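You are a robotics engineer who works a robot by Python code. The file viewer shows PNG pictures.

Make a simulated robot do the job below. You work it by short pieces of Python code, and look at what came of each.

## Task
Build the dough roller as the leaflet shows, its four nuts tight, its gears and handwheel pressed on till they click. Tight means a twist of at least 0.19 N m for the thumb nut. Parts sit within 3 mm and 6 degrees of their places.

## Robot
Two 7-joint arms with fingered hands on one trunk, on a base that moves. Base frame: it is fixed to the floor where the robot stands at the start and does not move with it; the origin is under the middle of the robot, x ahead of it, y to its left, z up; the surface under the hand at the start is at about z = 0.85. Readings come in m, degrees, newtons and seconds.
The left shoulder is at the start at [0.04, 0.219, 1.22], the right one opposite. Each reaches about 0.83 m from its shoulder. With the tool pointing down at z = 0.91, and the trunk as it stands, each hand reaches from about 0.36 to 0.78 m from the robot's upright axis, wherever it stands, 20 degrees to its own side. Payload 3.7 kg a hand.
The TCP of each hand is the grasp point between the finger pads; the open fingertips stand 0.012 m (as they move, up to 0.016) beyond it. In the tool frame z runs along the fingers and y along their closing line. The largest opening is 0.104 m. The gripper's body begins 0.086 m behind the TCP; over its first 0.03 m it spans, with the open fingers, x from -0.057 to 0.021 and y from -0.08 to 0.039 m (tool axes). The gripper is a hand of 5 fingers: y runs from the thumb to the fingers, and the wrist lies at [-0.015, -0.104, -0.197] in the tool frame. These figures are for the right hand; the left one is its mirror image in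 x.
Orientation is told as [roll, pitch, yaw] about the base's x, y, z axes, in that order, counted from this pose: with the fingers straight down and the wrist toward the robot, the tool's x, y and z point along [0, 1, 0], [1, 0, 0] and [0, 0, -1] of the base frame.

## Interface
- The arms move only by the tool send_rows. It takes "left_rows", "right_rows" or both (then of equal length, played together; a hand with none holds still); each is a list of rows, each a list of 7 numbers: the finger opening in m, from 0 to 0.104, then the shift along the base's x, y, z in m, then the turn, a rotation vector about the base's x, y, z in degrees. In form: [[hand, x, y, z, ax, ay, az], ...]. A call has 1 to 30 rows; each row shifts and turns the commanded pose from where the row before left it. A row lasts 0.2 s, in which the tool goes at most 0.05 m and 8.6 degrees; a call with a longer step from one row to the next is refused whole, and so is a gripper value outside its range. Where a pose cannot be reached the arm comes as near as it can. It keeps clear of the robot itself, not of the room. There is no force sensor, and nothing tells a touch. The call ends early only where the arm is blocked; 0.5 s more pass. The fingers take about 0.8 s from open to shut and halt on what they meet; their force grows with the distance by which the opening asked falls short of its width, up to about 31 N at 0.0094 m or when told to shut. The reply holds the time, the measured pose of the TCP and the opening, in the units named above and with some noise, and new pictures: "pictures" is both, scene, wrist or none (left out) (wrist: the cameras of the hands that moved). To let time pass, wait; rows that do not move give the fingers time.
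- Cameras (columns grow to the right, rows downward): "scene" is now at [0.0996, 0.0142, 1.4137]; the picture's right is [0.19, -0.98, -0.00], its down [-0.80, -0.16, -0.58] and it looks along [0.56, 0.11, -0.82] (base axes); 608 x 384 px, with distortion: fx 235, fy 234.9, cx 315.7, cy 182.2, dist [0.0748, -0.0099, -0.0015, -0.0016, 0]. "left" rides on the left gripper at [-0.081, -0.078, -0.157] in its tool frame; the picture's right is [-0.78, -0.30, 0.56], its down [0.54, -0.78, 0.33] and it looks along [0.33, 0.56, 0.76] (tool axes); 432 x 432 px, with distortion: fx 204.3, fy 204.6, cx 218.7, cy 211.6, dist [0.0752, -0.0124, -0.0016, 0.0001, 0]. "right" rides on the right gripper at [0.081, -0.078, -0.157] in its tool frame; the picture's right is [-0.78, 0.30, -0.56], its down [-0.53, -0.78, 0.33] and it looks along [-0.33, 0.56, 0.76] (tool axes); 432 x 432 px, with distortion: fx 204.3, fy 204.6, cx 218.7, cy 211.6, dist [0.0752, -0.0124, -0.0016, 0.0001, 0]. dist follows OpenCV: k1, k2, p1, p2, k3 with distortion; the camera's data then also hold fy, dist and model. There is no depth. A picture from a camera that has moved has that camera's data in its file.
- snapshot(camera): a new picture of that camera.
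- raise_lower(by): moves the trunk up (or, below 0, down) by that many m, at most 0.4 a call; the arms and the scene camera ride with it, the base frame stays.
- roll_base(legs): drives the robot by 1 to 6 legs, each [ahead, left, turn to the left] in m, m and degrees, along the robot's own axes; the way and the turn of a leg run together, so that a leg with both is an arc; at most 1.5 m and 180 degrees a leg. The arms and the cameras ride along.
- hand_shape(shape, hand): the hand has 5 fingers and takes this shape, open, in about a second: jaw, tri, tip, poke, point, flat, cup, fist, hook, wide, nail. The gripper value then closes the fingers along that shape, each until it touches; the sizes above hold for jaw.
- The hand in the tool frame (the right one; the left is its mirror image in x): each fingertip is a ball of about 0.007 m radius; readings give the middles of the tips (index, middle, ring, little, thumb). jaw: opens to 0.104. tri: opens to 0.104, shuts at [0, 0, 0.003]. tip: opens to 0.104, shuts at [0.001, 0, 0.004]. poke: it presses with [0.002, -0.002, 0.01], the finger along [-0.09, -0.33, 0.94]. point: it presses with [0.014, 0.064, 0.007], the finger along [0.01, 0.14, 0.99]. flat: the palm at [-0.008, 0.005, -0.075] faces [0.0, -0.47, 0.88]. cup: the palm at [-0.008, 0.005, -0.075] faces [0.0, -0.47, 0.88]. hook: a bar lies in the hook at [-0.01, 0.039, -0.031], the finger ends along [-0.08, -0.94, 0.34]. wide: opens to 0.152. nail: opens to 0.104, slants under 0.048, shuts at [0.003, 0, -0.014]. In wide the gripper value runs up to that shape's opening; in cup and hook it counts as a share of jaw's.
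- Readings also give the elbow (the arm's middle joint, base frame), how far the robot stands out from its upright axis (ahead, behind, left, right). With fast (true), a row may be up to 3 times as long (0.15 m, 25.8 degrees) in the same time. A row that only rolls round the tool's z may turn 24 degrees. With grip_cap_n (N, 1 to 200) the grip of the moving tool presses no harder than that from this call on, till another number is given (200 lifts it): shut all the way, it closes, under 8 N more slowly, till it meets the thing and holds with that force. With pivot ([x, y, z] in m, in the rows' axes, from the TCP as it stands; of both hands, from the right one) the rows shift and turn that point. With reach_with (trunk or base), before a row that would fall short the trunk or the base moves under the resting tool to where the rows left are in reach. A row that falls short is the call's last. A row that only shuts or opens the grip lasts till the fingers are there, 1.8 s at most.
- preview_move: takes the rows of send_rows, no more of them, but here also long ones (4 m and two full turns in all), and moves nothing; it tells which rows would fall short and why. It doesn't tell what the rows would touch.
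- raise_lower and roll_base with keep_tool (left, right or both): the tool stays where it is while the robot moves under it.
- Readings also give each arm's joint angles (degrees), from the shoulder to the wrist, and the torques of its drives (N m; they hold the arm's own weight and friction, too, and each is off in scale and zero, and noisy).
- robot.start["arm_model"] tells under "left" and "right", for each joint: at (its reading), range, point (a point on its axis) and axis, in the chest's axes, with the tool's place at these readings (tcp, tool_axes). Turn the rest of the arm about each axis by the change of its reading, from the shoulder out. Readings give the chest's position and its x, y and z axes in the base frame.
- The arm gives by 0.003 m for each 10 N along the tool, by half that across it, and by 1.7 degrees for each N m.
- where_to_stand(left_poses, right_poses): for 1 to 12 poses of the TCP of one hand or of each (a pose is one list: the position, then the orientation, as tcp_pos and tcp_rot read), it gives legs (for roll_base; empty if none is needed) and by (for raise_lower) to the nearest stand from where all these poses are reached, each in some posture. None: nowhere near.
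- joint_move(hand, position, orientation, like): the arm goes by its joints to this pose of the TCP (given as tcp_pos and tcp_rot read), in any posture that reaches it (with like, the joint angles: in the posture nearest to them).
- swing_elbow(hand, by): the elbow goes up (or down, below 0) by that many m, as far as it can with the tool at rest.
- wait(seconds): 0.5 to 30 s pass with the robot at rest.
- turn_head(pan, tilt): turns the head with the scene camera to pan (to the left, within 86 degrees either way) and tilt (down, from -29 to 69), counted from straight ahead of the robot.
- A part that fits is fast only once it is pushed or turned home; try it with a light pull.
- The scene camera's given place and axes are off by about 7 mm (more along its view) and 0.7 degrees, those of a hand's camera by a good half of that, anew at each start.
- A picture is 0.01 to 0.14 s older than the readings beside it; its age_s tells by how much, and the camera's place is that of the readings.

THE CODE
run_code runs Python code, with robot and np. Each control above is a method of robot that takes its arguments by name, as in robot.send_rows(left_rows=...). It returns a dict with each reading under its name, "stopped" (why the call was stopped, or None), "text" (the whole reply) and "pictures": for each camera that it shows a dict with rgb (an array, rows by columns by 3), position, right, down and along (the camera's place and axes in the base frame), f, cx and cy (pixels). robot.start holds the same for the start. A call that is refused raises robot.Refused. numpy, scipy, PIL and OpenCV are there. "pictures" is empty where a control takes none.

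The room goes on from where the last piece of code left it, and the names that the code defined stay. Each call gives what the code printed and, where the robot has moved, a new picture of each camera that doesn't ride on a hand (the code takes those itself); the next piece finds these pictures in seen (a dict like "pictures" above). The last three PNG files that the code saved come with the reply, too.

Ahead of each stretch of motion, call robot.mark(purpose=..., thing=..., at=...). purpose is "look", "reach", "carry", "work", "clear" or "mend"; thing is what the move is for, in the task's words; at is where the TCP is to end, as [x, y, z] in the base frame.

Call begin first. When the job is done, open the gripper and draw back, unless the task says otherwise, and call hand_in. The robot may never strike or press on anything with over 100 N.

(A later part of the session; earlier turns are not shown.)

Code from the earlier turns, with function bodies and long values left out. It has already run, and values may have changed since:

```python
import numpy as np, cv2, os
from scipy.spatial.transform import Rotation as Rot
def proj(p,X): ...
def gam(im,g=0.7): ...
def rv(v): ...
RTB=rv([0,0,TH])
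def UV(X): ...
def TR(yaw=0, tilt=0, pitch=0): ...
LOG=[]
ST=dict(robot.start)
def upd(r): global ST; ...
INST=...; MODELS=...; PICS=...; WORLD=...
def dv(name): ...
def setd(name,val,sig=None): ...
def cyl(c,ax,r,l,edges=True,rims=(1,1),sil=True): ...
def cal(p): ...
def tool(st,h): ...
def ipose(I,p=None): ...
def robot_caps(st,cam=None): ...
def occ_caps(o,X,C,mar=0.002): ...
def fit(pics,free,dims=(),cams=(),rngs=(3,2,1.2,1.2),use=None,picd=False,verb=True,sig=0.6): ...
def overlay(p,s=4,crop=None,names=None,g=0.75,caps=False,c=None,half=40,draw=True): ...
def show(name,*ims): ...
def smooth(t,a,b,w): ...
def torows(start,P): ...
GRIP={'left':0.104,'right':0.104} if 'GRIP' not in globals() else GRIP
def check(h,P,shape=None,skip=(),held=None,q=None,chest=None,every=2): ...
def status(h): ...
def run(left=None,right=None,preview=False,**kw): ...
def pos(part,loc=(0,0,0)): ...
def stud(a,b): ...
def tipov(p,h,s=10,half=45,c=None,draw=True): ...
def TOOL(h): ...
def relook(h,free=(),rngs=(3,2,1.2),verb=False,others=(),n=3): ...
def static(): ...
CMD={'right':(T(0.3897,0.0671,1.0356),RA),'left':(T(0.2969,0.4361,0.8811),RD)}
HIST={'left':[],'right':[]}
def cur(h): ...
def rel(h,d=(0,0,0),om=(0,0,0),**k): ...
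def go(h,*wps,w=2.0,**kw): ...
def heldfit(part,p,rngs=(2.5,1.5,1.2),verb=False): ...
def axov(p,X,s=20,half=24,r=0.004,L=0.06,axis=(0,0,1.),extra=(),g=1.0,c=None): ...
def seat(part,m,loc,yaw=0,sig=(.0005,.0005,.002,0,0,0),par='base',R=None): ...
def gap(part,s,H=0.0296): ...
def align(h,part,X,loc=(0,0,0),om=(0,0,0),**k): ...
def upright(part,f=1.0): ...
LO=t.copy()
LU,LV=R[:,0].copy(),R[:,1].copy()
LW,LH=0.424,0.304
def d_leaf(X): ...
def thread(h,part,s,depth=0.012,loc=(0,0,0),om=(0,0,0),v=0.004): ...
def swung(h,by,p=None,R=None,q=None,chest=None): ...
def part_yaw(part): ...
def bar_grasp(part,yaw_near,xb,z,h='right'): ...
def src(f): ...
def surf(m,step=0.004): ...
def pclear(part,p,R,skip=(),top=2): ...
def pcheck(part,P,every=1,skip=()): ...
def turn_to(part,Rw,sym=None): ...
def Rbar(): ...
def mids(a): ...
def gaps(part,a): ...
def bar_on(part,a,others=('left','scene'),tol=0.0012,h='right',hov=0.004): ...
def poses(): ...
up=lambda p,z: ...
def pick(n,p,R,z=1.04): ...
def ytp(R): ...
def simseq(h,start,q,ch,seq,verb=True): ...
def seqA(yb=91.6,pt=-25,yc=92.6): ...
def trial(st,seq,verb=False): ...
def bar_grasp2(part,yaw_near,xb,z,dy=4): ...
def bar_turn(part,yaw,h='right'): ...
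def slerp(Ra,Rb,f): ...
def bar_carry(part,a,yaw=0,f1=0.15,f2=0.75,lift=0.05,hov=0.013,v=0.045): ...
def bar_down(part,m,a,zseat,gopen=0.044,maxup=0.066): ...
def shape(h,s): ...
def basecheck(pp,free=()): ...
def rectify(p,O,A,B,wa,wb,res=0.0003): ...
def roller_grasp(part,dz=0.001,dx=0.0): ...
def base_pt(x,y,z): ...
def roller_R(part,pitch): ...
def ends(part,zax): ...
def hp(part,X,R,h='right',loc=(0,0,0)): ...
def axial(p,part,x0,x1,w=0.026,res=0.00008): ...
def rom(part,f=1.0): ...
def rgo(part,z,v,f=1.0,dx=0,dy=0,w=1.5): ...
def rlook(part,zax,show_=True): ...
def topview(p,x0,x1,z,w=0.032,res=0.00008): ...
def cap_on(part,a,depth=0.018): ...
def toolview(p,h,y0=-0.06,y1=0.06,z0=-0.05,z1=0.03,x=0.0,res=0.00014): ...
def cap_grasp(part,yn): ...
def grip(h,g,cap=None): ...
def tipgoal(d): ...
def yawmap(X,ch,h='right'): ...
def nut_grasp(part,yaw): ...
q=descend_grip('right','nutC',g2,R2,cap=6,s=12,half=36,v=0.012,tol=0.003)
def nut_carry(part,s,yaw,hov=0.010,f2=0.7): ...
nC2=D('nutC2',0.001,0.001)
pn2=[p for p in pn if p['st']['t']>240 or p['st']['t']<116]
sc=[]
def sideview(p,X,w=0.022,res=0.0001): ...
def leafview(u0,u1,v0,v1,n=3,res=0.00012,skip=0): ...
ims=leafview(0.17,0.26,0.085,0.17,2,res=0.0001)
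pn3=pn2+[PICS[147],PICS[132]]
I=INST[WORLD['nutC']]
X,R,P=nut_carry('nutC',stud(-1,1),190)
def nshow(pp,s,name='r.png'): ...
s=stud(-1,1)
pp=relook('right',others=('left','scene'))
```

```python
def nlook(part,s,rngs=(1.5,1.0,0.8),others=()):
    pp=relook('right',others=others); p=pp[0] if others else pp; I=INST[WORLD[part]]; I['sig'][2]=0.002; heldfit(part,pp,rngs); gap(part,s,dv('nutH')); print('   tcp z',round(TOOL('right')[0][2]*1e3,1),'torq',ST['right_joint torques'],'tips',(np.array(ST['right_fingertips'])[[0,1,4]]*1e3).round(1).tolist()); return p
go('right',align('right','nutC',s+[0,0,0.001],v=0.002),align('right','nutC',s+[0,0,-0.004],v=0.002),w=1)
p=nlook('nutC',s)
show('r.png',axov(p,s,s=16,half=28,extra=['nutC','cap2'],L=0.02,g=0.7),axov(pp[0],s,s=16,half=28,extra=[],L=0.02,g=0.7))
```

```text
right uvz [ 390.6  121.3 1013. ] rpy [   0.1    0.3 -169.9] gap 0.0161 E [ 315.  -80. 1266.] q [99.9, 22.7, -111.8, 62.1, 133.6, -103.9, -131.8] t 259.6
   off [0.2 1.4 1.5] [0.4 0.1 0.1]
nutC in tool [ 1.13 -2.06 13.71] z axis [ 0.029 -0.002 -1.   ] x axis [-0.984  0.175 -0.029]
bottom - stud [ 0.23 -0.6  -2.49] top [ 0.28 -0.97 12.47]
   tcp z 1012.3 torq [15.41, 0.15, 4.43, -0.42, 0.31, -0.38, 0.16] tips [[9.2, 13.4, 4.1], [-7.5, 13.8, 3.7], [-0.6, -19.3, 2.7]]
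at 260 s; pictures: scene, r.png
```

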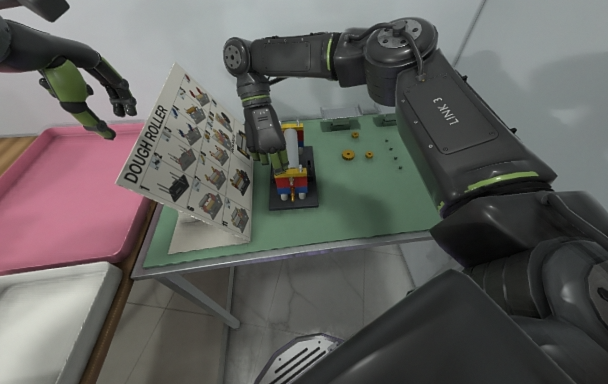

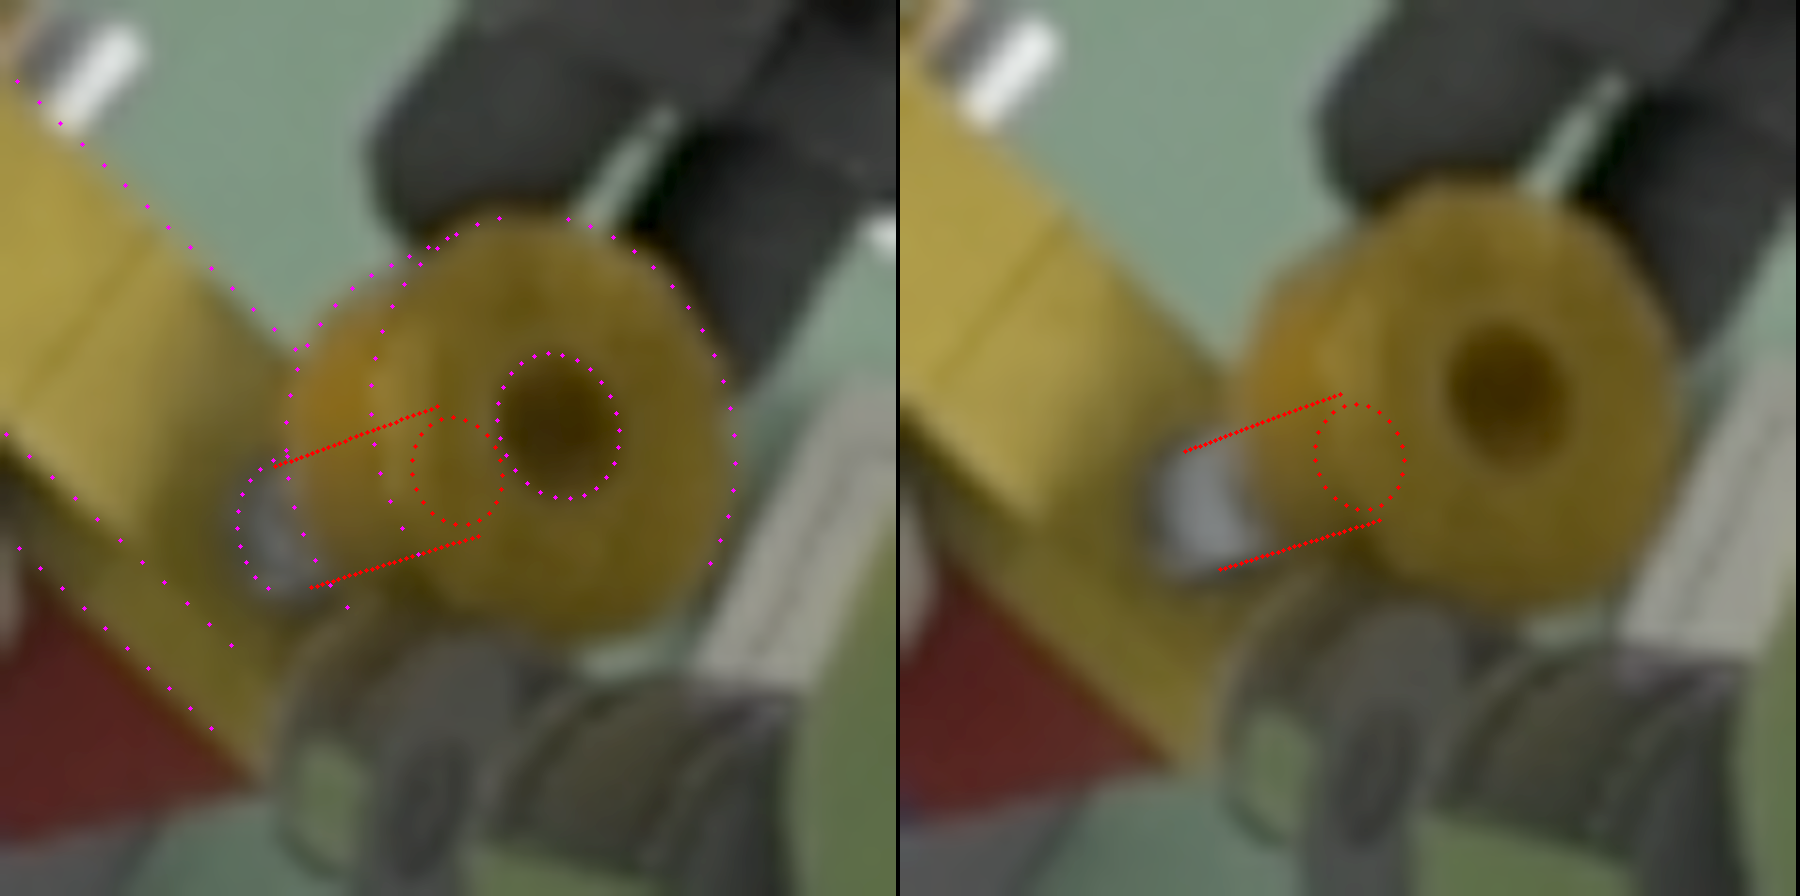

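```python
def hole_px(p,part):
    X=pos(part,(0,0,dv('nutH'))); return proj(cal(p),X)[0]
def shift_px(p0,p1,c,r=11):
    g=lambda p:cv2.resize(np.log(p['rgb'][int(c[1])-r:int(c[1])+r+1,int(c[0])-r:int(c[0])+r+1].astype(np.float32).mean(2)+5),None,fx=4,fy=4,interpolation=cv2.INTER_CUBIC)
    M=np.eye(2,3,dtype=np.float32); cc,M=cv2.findTransformECC(g(p0),g(p1),M,cv2.MOTION_TRANSLATION,(3,100,1e-5),None,1); return (M[:,2]/4).round(2),round(cc,3)
pref=pp[0]; c0=hole_px(p,'nutC'); print('shift so far',shift_px(pref,p,c0))
go('right',align('right','nutC',s+[0,0,-0.0075],v=0.002),w=1)
p2=nlook('nutC',s); print(shift_px(pref,p2,c0))
show('r.png',axov(p2,s,s=16,half=28,extra=['nutC','cap2'],L=0.02,g=0.7))
```

```text
shift so far (array([0.16, 0.  ], dtype=float32), 0.917)
right uvz [ 390.7  121.2 1007.4] rpy [   0.1    0.2 -169.9] gap 0.0162 E [ 314.  -77. 1264.] q [100.3, 22.2, -113.8, 61.5, 134.7, -103.2, -132.9] t 260.9
   off [0.5 0.6 0.9] [0.4 0.2 0.1]
nutC in tool [ 1.19 -1.68 13.49] z axis [ 0.012  0.001 -1.   ] x axis [-0.984  0.175 -0.012]
bottom - stud [ 0.44 -0.84 -7.35] top [ 0.4  -1.    7.61]
   tcp z 1007.2 torq [15.5, -0.24, 3.85, -1.87, -0.13, -0.37, 0.13] tips [[8.9, 13.6, 4.2], [-7.5, 13.8, 3.7], [0.8, -18.5, 3.1]]
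(array([ 0.39, -0.52], dtype=float32), 0.841)
at 261 s; pictures: scene, r.png
```

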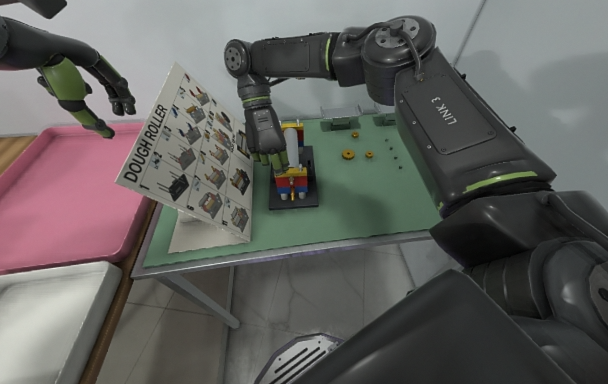

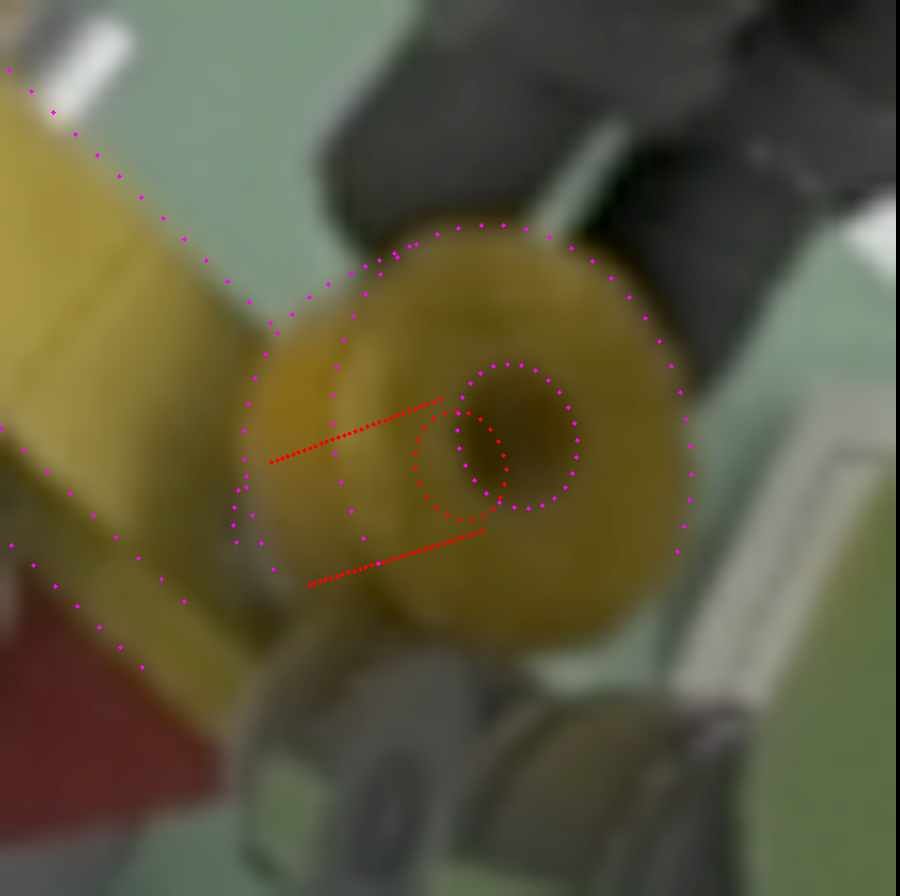

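```python
go('right',rel('right',(0,0,-0.005),v=0.002),w=1)
p3=nlook('nutC',s); print(shift_px(p2,p3,c0))
show('r.png',axov(p3,s,s=16,half=28,extra=['nutC','cap2'],L=0.02,g=0.7),overlay(p3,16,c=s,half=28,draw=False,g=0.6))
```

```text
right uvz [ 390.2  120.6 1002.2] rpy [   0.1    0.2 -169.9] gap 0.0154 E [ 313.  -79. 1258.] q [99.8, 22.4, -113.8, 61.8, 134.4, -102.7, -132.9] t 261.9
   off [-0.   0.   0.7] [0.4 0.2 0.1]
nutC in tool [ 1.22 -1.96 13.02] z axis [ 0.013 -0.014 -1.   ] x axis [-0.985  0.174 -0.015]
bottom - stud [  0.44  -1.06 -11.58] top [ 0.63 -1.18  3.38]
   tcp z 1002.5 torq [15.5, -0.11, 3.72, -1.71, -0.2, -0.6, 0.17] tips [[8.7, 12.3, 4.1], [-8.9, 13.1, 4.3], [-1.6, -19.0, 2.8]]
(array([0.3 , 0.45], dtype=float32), 0.845)
at 262 s; pictures: scene, r.png
```

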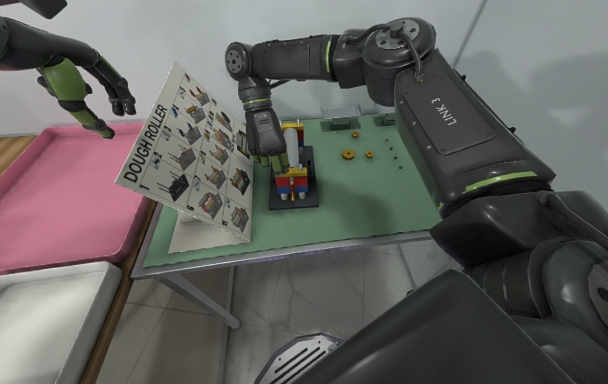

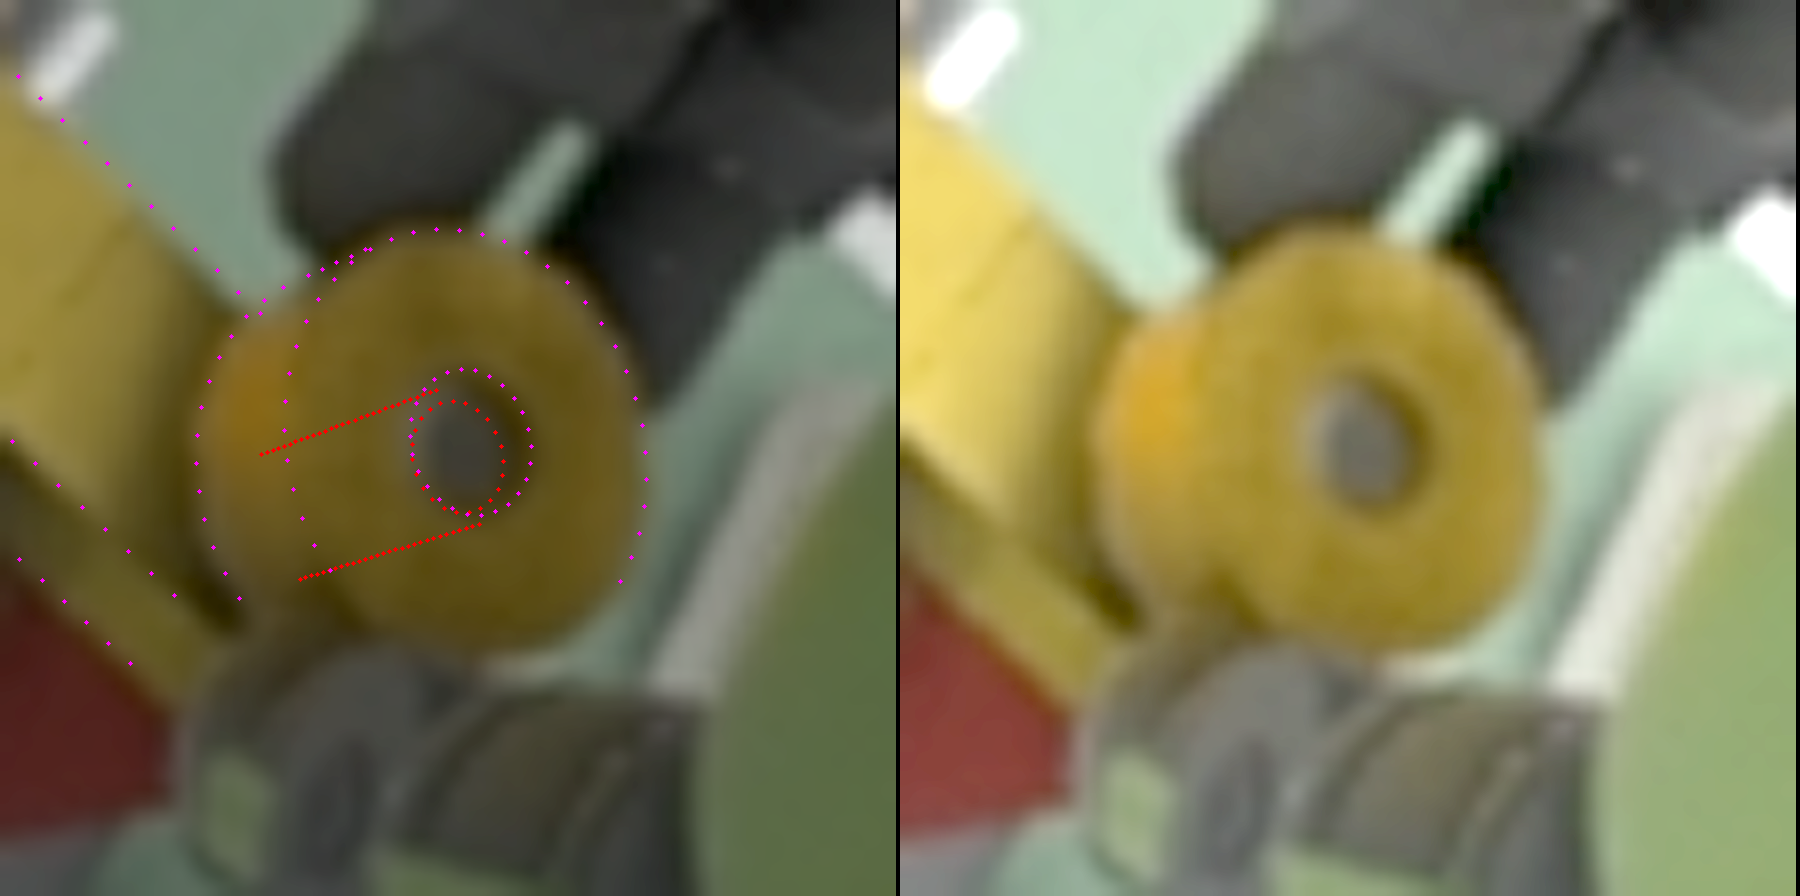

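```python
go('right',rel('right',(0,0.0004,-0.004),v=0.002),w=1)
p4=nlook('nutC',s); print(shift_px(p3,p4,c0))
show('r.png',axov(p4,s,s=16,half=28,extra=['nutC','cap2'],L=0.02,g=0.7),overlay(p4,16,c=s,half=28,draw=False,g=0.6))
```

```text
right uvz [390.  120.1 999.5] rpy [   0.1    0.3 -169.9] gap 0.015 E [ 315.  -77. 1260.] q [99.4, 22.2, -113.7, 61.5, 134.2, -102.5, -133.1] t 262.9
   off [-0.2 -0.9  2. ] [0.4 0.1 0.1]
nutC in tool [ 0.89 -1.56 12.97] z axis [ 0.02  -0.008 -1.   ] x axis [-0.984  0.174 -0.022]
bottom - stud [  0.16  -0.47 -14.38] top [ 0.26 -0.71  0.58]
   tcp z 999.6 torq [15.14, -0.35, 3.77, -1.8, -0.21, -0.38, 0.14] tips [[8.7, 12.3, 4.1], [-8.9, 13.1, 4.3], [-0.4, -18.4, 3.3]]
(array([ 0.45, -0.42], dtype=float32), 0.619)
at 263 s; pictures: scene, r.png
```

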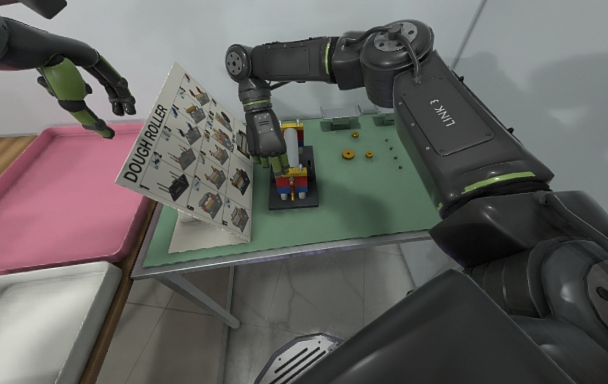

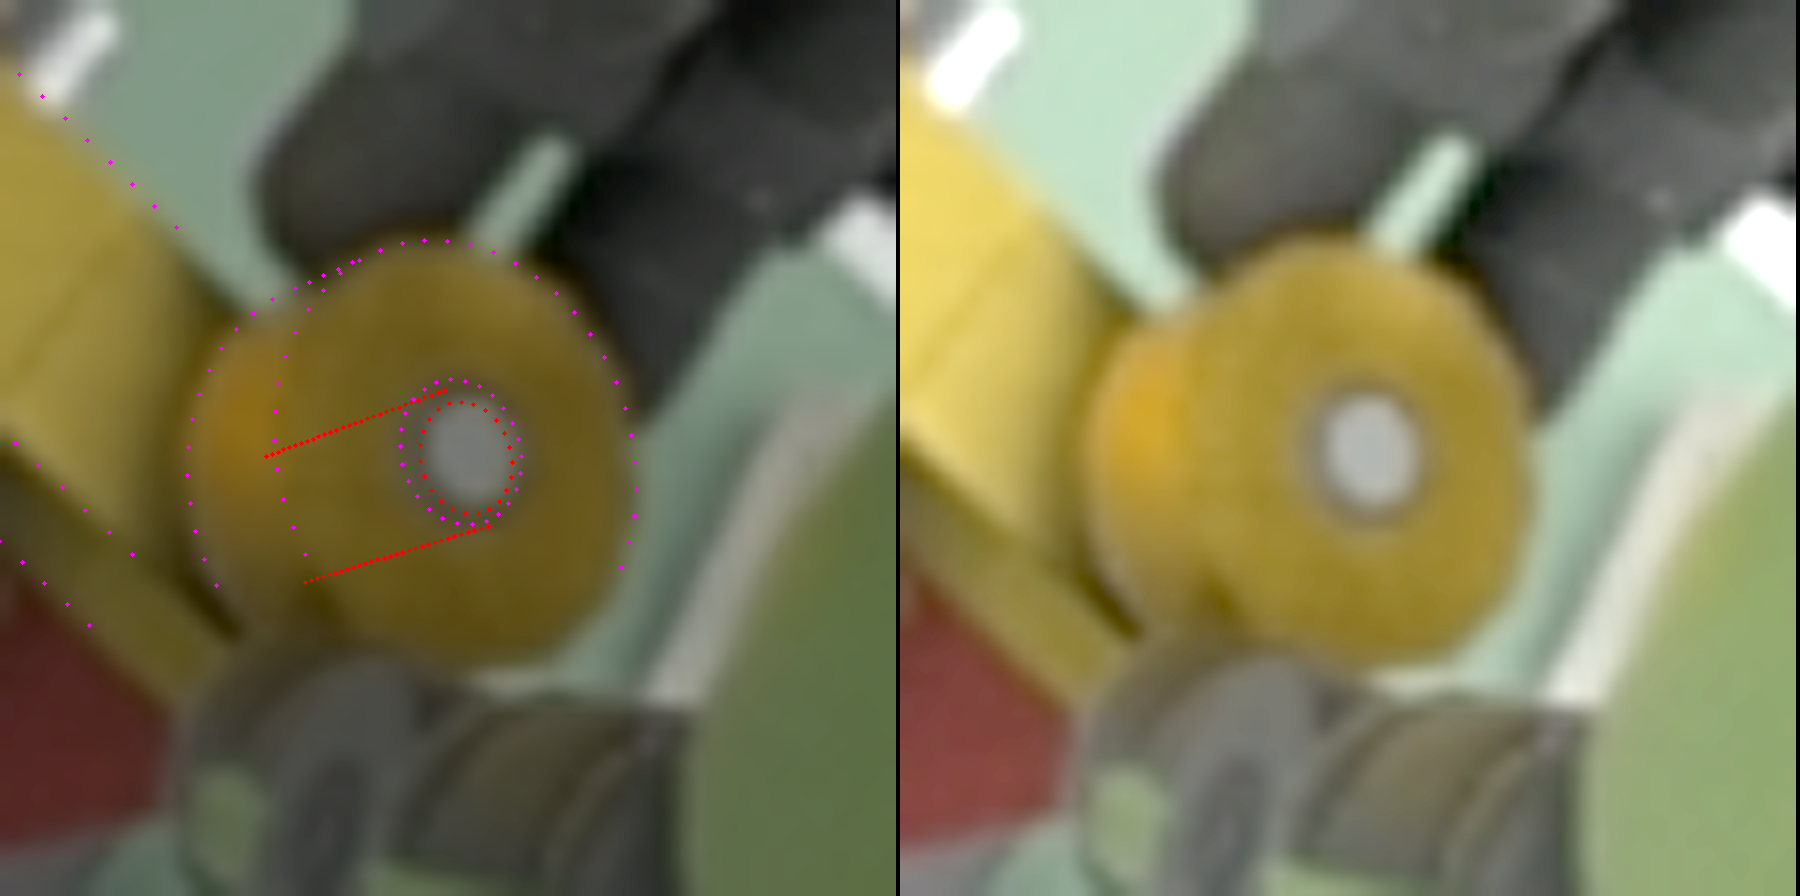

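```python
go('right',rel('right',(0,0,-0.002),v=0.001),w=1)
p5=nlook('nutC',s); print(shift_px(p4,p5,c0))
show('r.png',axov(p5,s,s=16,half=28,extra=['nutC','cap2'],L=0.02,g=0.7),overlay(p5,16,c=s,half=28,draw=False,g=0.6))
```

```text
right uvz [390.  120.3 999. ] rpy [   0.1    0.3 -169.9] gap 0.0151 E [ 316.  -80. 1258.] q [99.3, 22.1, -113.7, 61.5, 134.1, -102.5, -133.1] t 263.5
   off [-0.2 -0.7  3.5] [0.4 0.1 0.1]
nutC in tool [ 1.09 -1.67 12.78] z axis [ 0.013 -0.008 -1.   ] x axis [-0.985  0.175 -0.014]
bottom - stud [  0.06  -0.42 -14.72] top [ 0.12 -0.56  0.24]
   tcp z 999.1 torq [14.2, -0.48, 3.6, -1.78, -0.37, -0.07, 0.12] tips [[8.7, 12.3, 4.1], [-8.9, 13.1, 4.3], [-0.4, -18.4, 3.3]]
(array([ 0.03, -0.12], dtype=float32), 0.877)
at 264 s; pictures: scene, r.png
```

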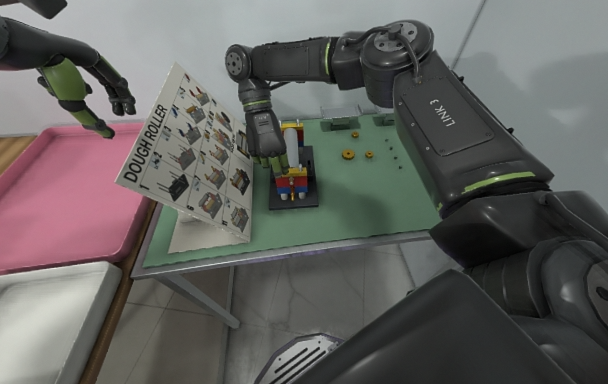

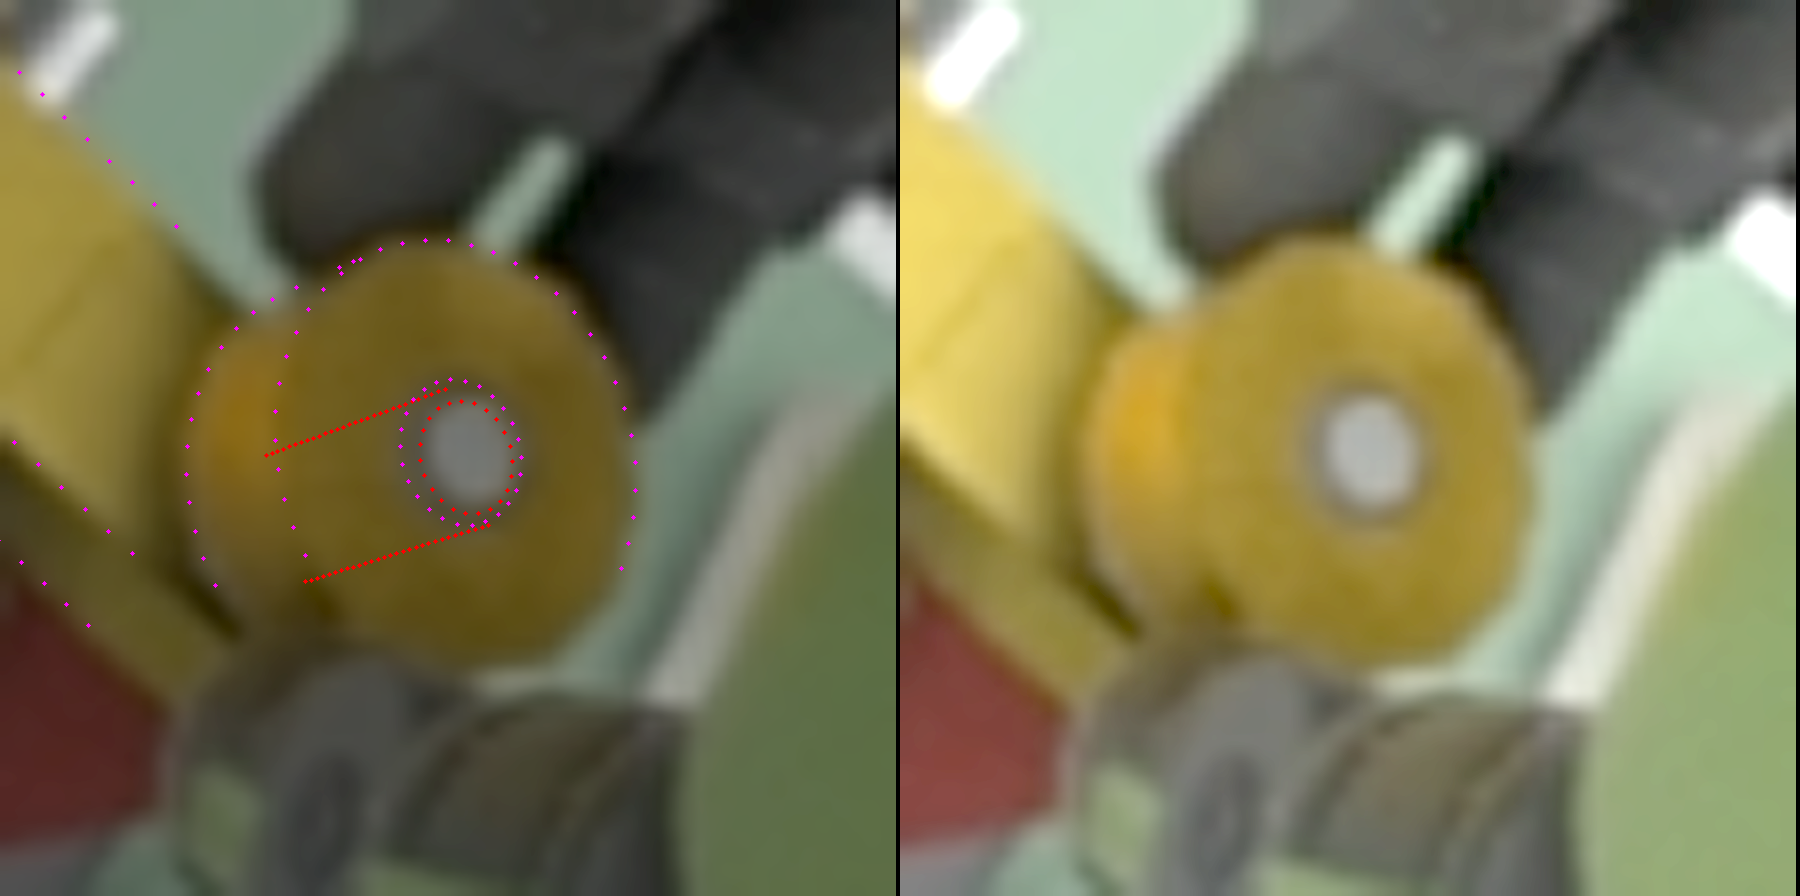

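```python
def stroke_plan(h,ang,c,dz=0.0,step=17,w=1.5):
    p0,R0,g=cur(h); n=abs(ang)/step; N=int(np.ceil(n+w)); ts=np.arange(1,N+1)*(n+w)/N; S=smooth(ts,0,n,w); out=[]
    for f in S:
        Rz=rv([0,0,ang*f]); out.append((c+Rz@(p0-c)+[0,0,dz*f],Rz@R0,g))
    return out
def nut_axis(part):
    a,B=tool(ST,'right'); return a+B@(INST[WORLD[part]]['t'])
c=nut_axis('nutC'); print(UV(c)*1e3,UV(s)*1e3,UV(CMD['right'][0]+CMD['right'][1]@INST[WORLD['nutC']]['t'])*1e3)
P=stroke_plan('right',-260,c,dz=-0.0003)
check('right',P,held=0.022,skip=('cap2',))
rows=torows(cur('right'),P); print(len(rows),rows[3])
try:
    r=robot.preview_move(right_rows=rows); print(r['text'][:600])
except robot.Refused as e: print('refused',e)
```

```text
[391.9563 119.5084 986.2269] [ 392.3042  121.7717 1001.0659] [392.1565 120.0663 982.7739]
0 [390. 121. 996.] g0 E [ 316.  -80. 1256.] q [  99.   23. -114.   61.  135. -100. -129.] arm [187. 362. 251. 291. 159.] [(6.1, 'base', 'thb2'), (14.9, 'silver', 'thb2')] 
2 [391. 122. 995.] g0 E [ 313. -135. 1260.] q [ 100.   33. -114.   70.  141.  -83. -104.] arm [237. 317. 252. 291. 158.] [(7.3, 'base', 'thb2'), (8.8, 'silver', 'thb2')] 
4 [393. 122. 995.] g0 E [ 297. -193. 1274.] q [ 105.   43. -119.   86.  140.  -59.  -75.] arm [280. 259. 286. 291. 153.] [(5.3, 'silver', 'thb2'), (8.4, 'base', 'thb2')] 
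6 [394. 121. 995.] g0 E [ 275. -219. 1315.] q [ 118.   47. -134.  102.  128.  -32.  -35.] arm [300. 233. 341. 291. 147.] [(7.6, 'base', 'ix2'), (8.9, 'silver', 'thb2')] 
8 [394. 120. 995.] g0 E [ 264. -199. 1362.] q [ 129.   41. -147.  115.   72.  -23.   53.] arm [290. 253. 400. 291. 149.] [(7.4, 'base', 'ix2'), (15.3, 'red1', 'ix2')] 
10 [394. 118. 995.] g0 E [ 278. -177. 1349.] q [ 123.   38. -137.  120.   58.  -53.   98.] arm [254. 275. 442. 291. 158.] [(8.0, 'base', 'thb2'), (9.0, 'silver', 'mid2')] 
12 [393. 117. 995.] g0 E [ 289. -119. 1351.] q [ 120.   27. -132.  115.   70.  -74.  126.] arm [203. 333. 437. 291. 165.] [(3.3, 'silver', 'mid2'), (6.7, 'base', 'thb2')] 
14 [392. 117. 995.] g0 E [ 295.  -69. 1339.] q [ 115.   19. -128.  102.   88.  -88.  147.] arm [155. 362. 431. 291. 164.] [(3.8, 'silver', 'mid2'), (5.4, 'base', 'thb2')] 
16 [391. 118. 995.] g0 E [ 297.  -48. 1327.] q [ 113.   16. -127.   92.   98.  -95.  158.] arm [134. 362. 403. 291. 164.] [(3.6, 'silver', 'ix2'), (4.8, 'base', 'thb2')] 
17 [0.0, 0.00064, 0.000154, -1.9e-05, -0.0, 0.0, -16.7941]
every row is in reach
right fingertips at the last pose, as now bent (base frame): [[0.38, 0.176, 0.992], [0.365, 0.167, 0.992], [0.342, 0.173, 1.062], [0.331, 0.169, 1.067], [0.357, 0.199, 0.993]]
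at 264 s; pictures: scene
```

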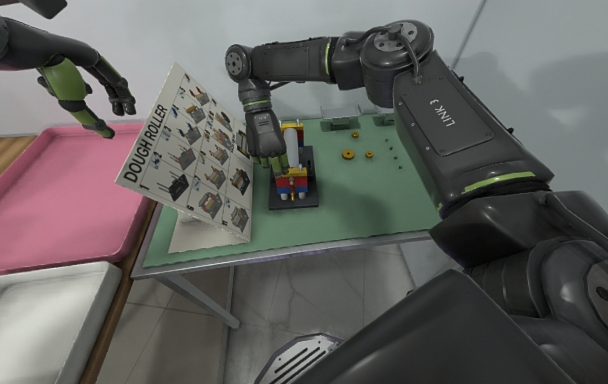

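```python
robot.mark(purpose='work',thing='thumb nut',at=[float(x) for x in s+[0,0,-0.005]])
c=c+RTB@[-0.1e-3,0.8e-3,0]
P=stroke_plan('right',-130,c,dz=0.0)
try: run(right=P)
except robot.Refused as e: print('refused',e)
else:
    p6=nlook('nutC',s,others=('left','scene'))
    show('r.png',axov(p6,s,s=16,half=28,extra=['nutC','cap2'],L=0.02,g=0.7),overlay(PICS[-2],20,c=s,half=22,draw=False))
```

```text
right uvz [393.8 121.  998.6] rpy [ 0.7  0.2 60.4] gap 0.0149 E [ 271. -239. 1301.] q [115.4, 51.1, -127.3, 112.4, 82.5, -33.7, 26.7] t 266.0
   off [ 0.4 -0.2  3.1] [0.1 0.1 0.4]
nutC in tool [ 1.54 -1.27 12.64] z axis [ 0.034 -0.02  -0.999] x axis [-0.984  0.173 -0.037]
bottom - stud [  0.08   0.31 -15.82] top [-0.35  0.23 -0.86]
   tcp z 997.9 torq [10.16, -2.47, 4.05, -0.65, -0.35, -0.07, 0.02] tips [[9.3, 14.3, 4.2], [-9.5, 11.3, 3.5], [0.7, -19.1, 4.1]]
at 266 s; pictures: scene, r.png
```

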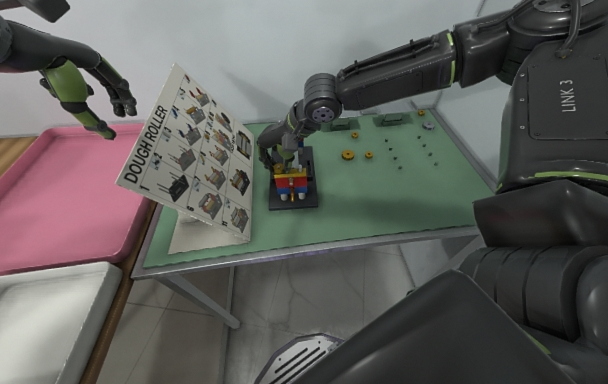

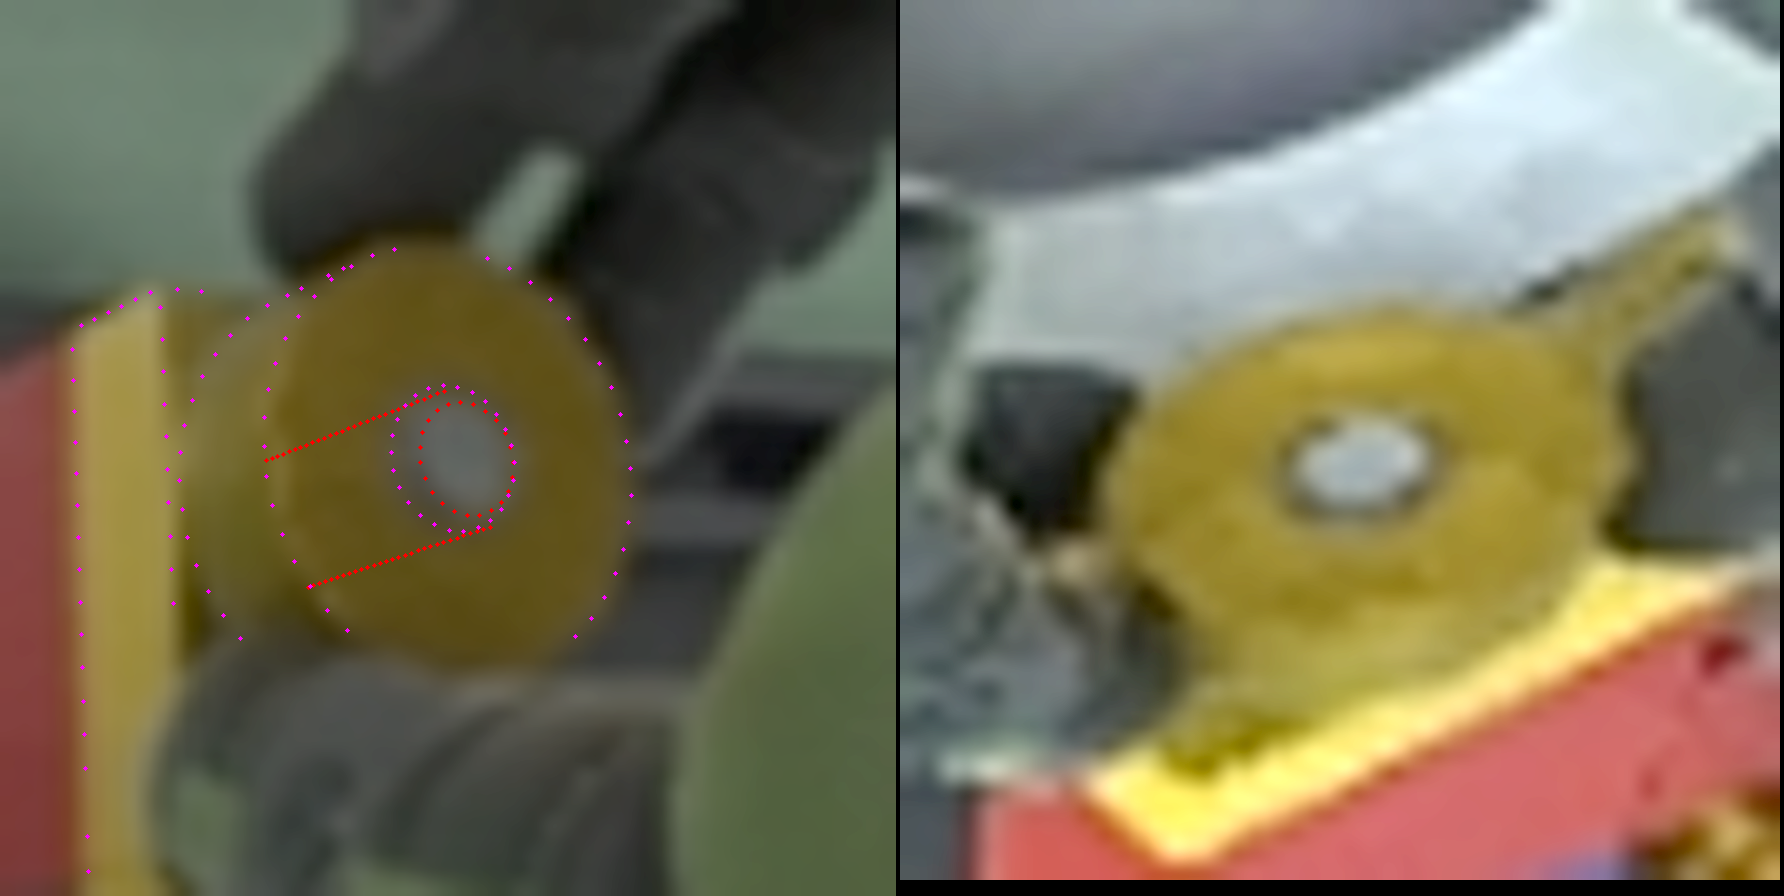

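```python
P=stroke_plan('right',-130,c,dz=0.0)
run(right=P)
p7=nlook('nutC',s,others=('left','scene'))
show('r.png',axov(p7,s,s=16,half=28,extra=['nutC','cap2'],L=0.02,g=0.7),overlay(PICS[-1],30,c=s,half=15,draw=False))
```

```text
right uvz [393. 118. 997.] rpy [  0.8   0.3 -70.1] gap 0.0158 E [ 307.  -69. 1292.] q [106.0, 20.0, -116.0, 92.6, 91.1, -103.6, 159.4] t 268.4
   off [ 1.5 -0.6  1.5] [ 0.1 -0.2 -0.1]
nutC in tool [ 0.94 -2.13 12.41] z axis [ 0.005 -0.037 -0.999] x axis [-0.984  0.175 -0.011]
bottom - stud [  0.23  -0.01 -15.96] top [-0.07  0.35 -1.  ]
   tcp z 997.5 torq [12.51, -1.52, 4.26, -0.12, 0.12, -0.39, -0.01] tips [[8.0, 12.7, 4.4], [-8.6, 12.2, 4.3], [0.1, -19.9, 2.9]]
at 268 s; pictures: scene, r.png
```

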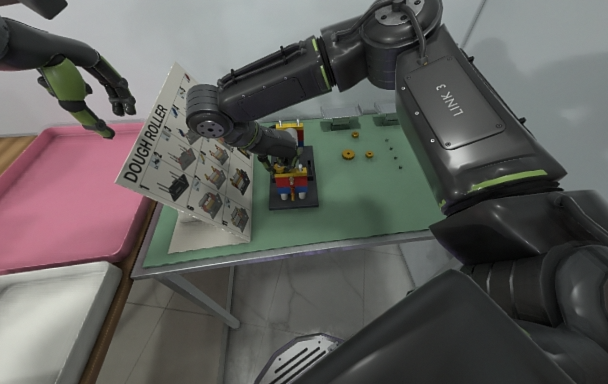

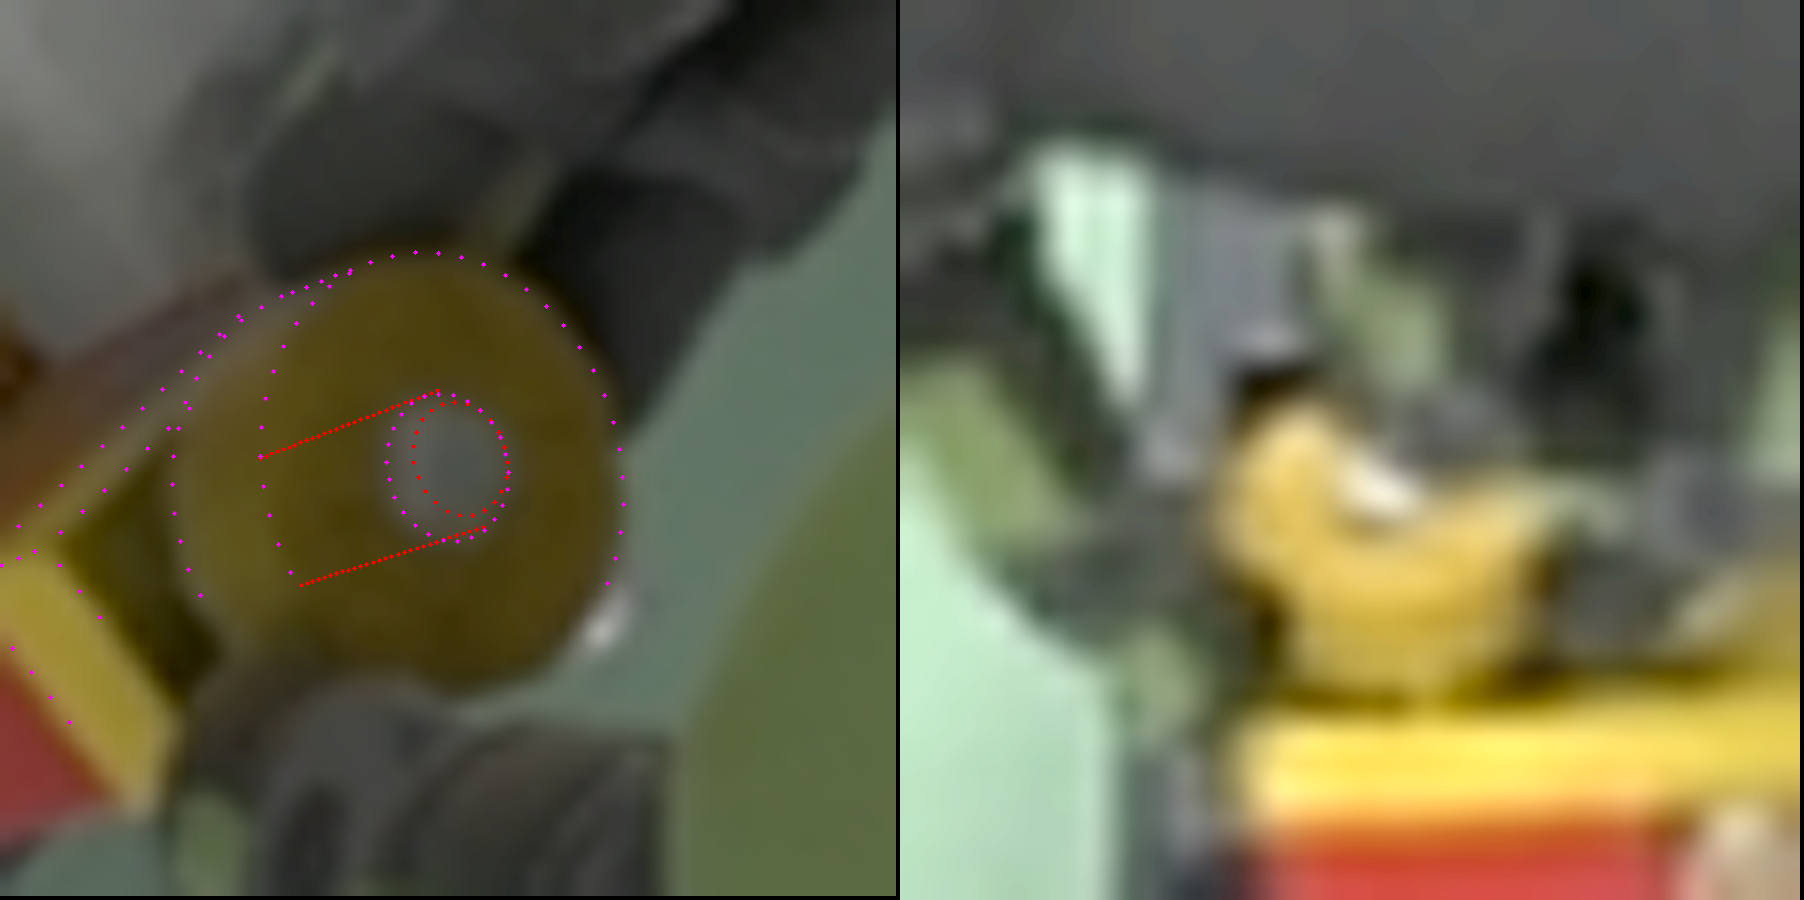

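```python
def send(h,P,rows,**kw):
    q0=list(ST[h+'_joint angles']); c0_=cur(h)
    r=upd(robot.send_rows(**{h+'_rows':rows},**kw)); GRIP[h]=rows[-1][0]
    extra=[l for l in r['text'].split('\n') if l.split(':')[0] not in robot.start and 'joints allow' not in l]
    if extra: print(extra)
    a,B=TOOL(h); CMD[h]=(P[-1][0].copy(),P[-1][1].copy()) if not r['stopped'] else (a,B); HIST[h].append(dict(c0=c0_,P=P,q0=q0,st=LOG[-1])); status(h); print('   off',(UV(a-P[-1][0])*1e3).round(1),Rot.from_matrix(B@P[-1][1].T).as_rotvec(degrees=True).round(1)); return r
def rows_of(start,P):
    p,R,_=start; rows=[]
    for p2,R2,g in P: rows.append([float(g)]+[float(x) for x in np.round(p2-p,6)]+[float(x) for x in np.round(Rot.from_matrix(R2@R.T).as_rotvec(degrees=True),4)]); p,R=p2,R2
    return rows
TN=np.array([0.0004,-0.0014,0])
def turn_path(start,y0,y1,c,z1,g,step,w=1.5):
    """roll about the vertical through c from yaw y0 to y1; the nut's place in the tool goes to TN, the height to z1"""
    p0,R0,_=start; ang=y1-y0; n=abs(ang)/step; N=int(np.ceil(n+w)); S=smooth(np.arange(1,N+1)*(n+w)/N,0,n,w); out=[]
    R1=TR(y1); e=Rot.from_matrix(rv([0,0,-ang])@R1@R0.T).as_rotvec(degrees=True); d0=(p0-c); d1=rv([0,0,-ang])@(-R1@TN)
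    for f in S:
        Rz=rv([0,0,ang*f]); d=Rz@((1-f)*d0+f*d1); out.append((np.r_[(c+d)[:2],p0[2]+(z1-p0[2])*f],Rz@rv(e*f)@R0,g))
    return out
YAW={'right':-70}
def cycle(c,ztcp,y0,y1,dz,cap,gopen=0.038,back=22,fwd=20):
    st=cur('right'); P=[(st[0],st[1],gopen)]; P+=turn_path(P[-1],YAW['right'],y0,c,ztcp,gopen,back); send('right',P,rows_of(st,P)); YAW['right']=y0
    st=cur('right'); P=[(st[0],st[1],0.0)]; P+=turn_path(P[-1],y0,y1,c,ztcp+dz,0.0,fwd); return st,P
print(UV(c)*1e3)
st,P=cycle(c,0.9995,190,-70,-0.002,8)
seat('nutC','nut',(-dv('sl')/2,dv('sw')/2,dv('sH')-0.016),0,sig=(.0002,.0002,.003,0,0,0))
pp=relook('right',['nutC'],rngs=(1.5,1.0,0.8),verb=True); a,B=TOOL('right'); print('nut in tool',(B.T@(pos('nutC')-a)*1e3).round(1),'z',(pos('nutC')-s)[2]*1e3)
show('r.png',tipov(pp,'right',14,32,c=s),overlay(pp,16,c=s,half=28,draw=False,g=0.6))
print(list(robot.snapshot(camera='right').keys()))
```

```text
[391.8563 120.3084 986.2269]
right uvz [391.7 121.1 999.5] rpy [  -0.2   -0.2 -169.9] gap 0.0373 E [ 318.  -83. 1232.] q [94.1, 23.7, -102.2, 61.0, 126.4, -107.3, -129.6] t 273.1
   off [1.3 0.7 0. ] [0.1 0.3 0.1]
nutC_s50 uvz [392.3 121.7 983.8] rpy [ 0.  -0.  -3.7] sd [0.19 0.16 0.4 ] [0. 0. 0.] n 53 mad 0.17
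nut in tool [ 0.  -1.  15.9] z -17.222132807636736
['stopped', 'text', 'taken', 'pictures']
at 273 s; pictures: scene, r.png
```

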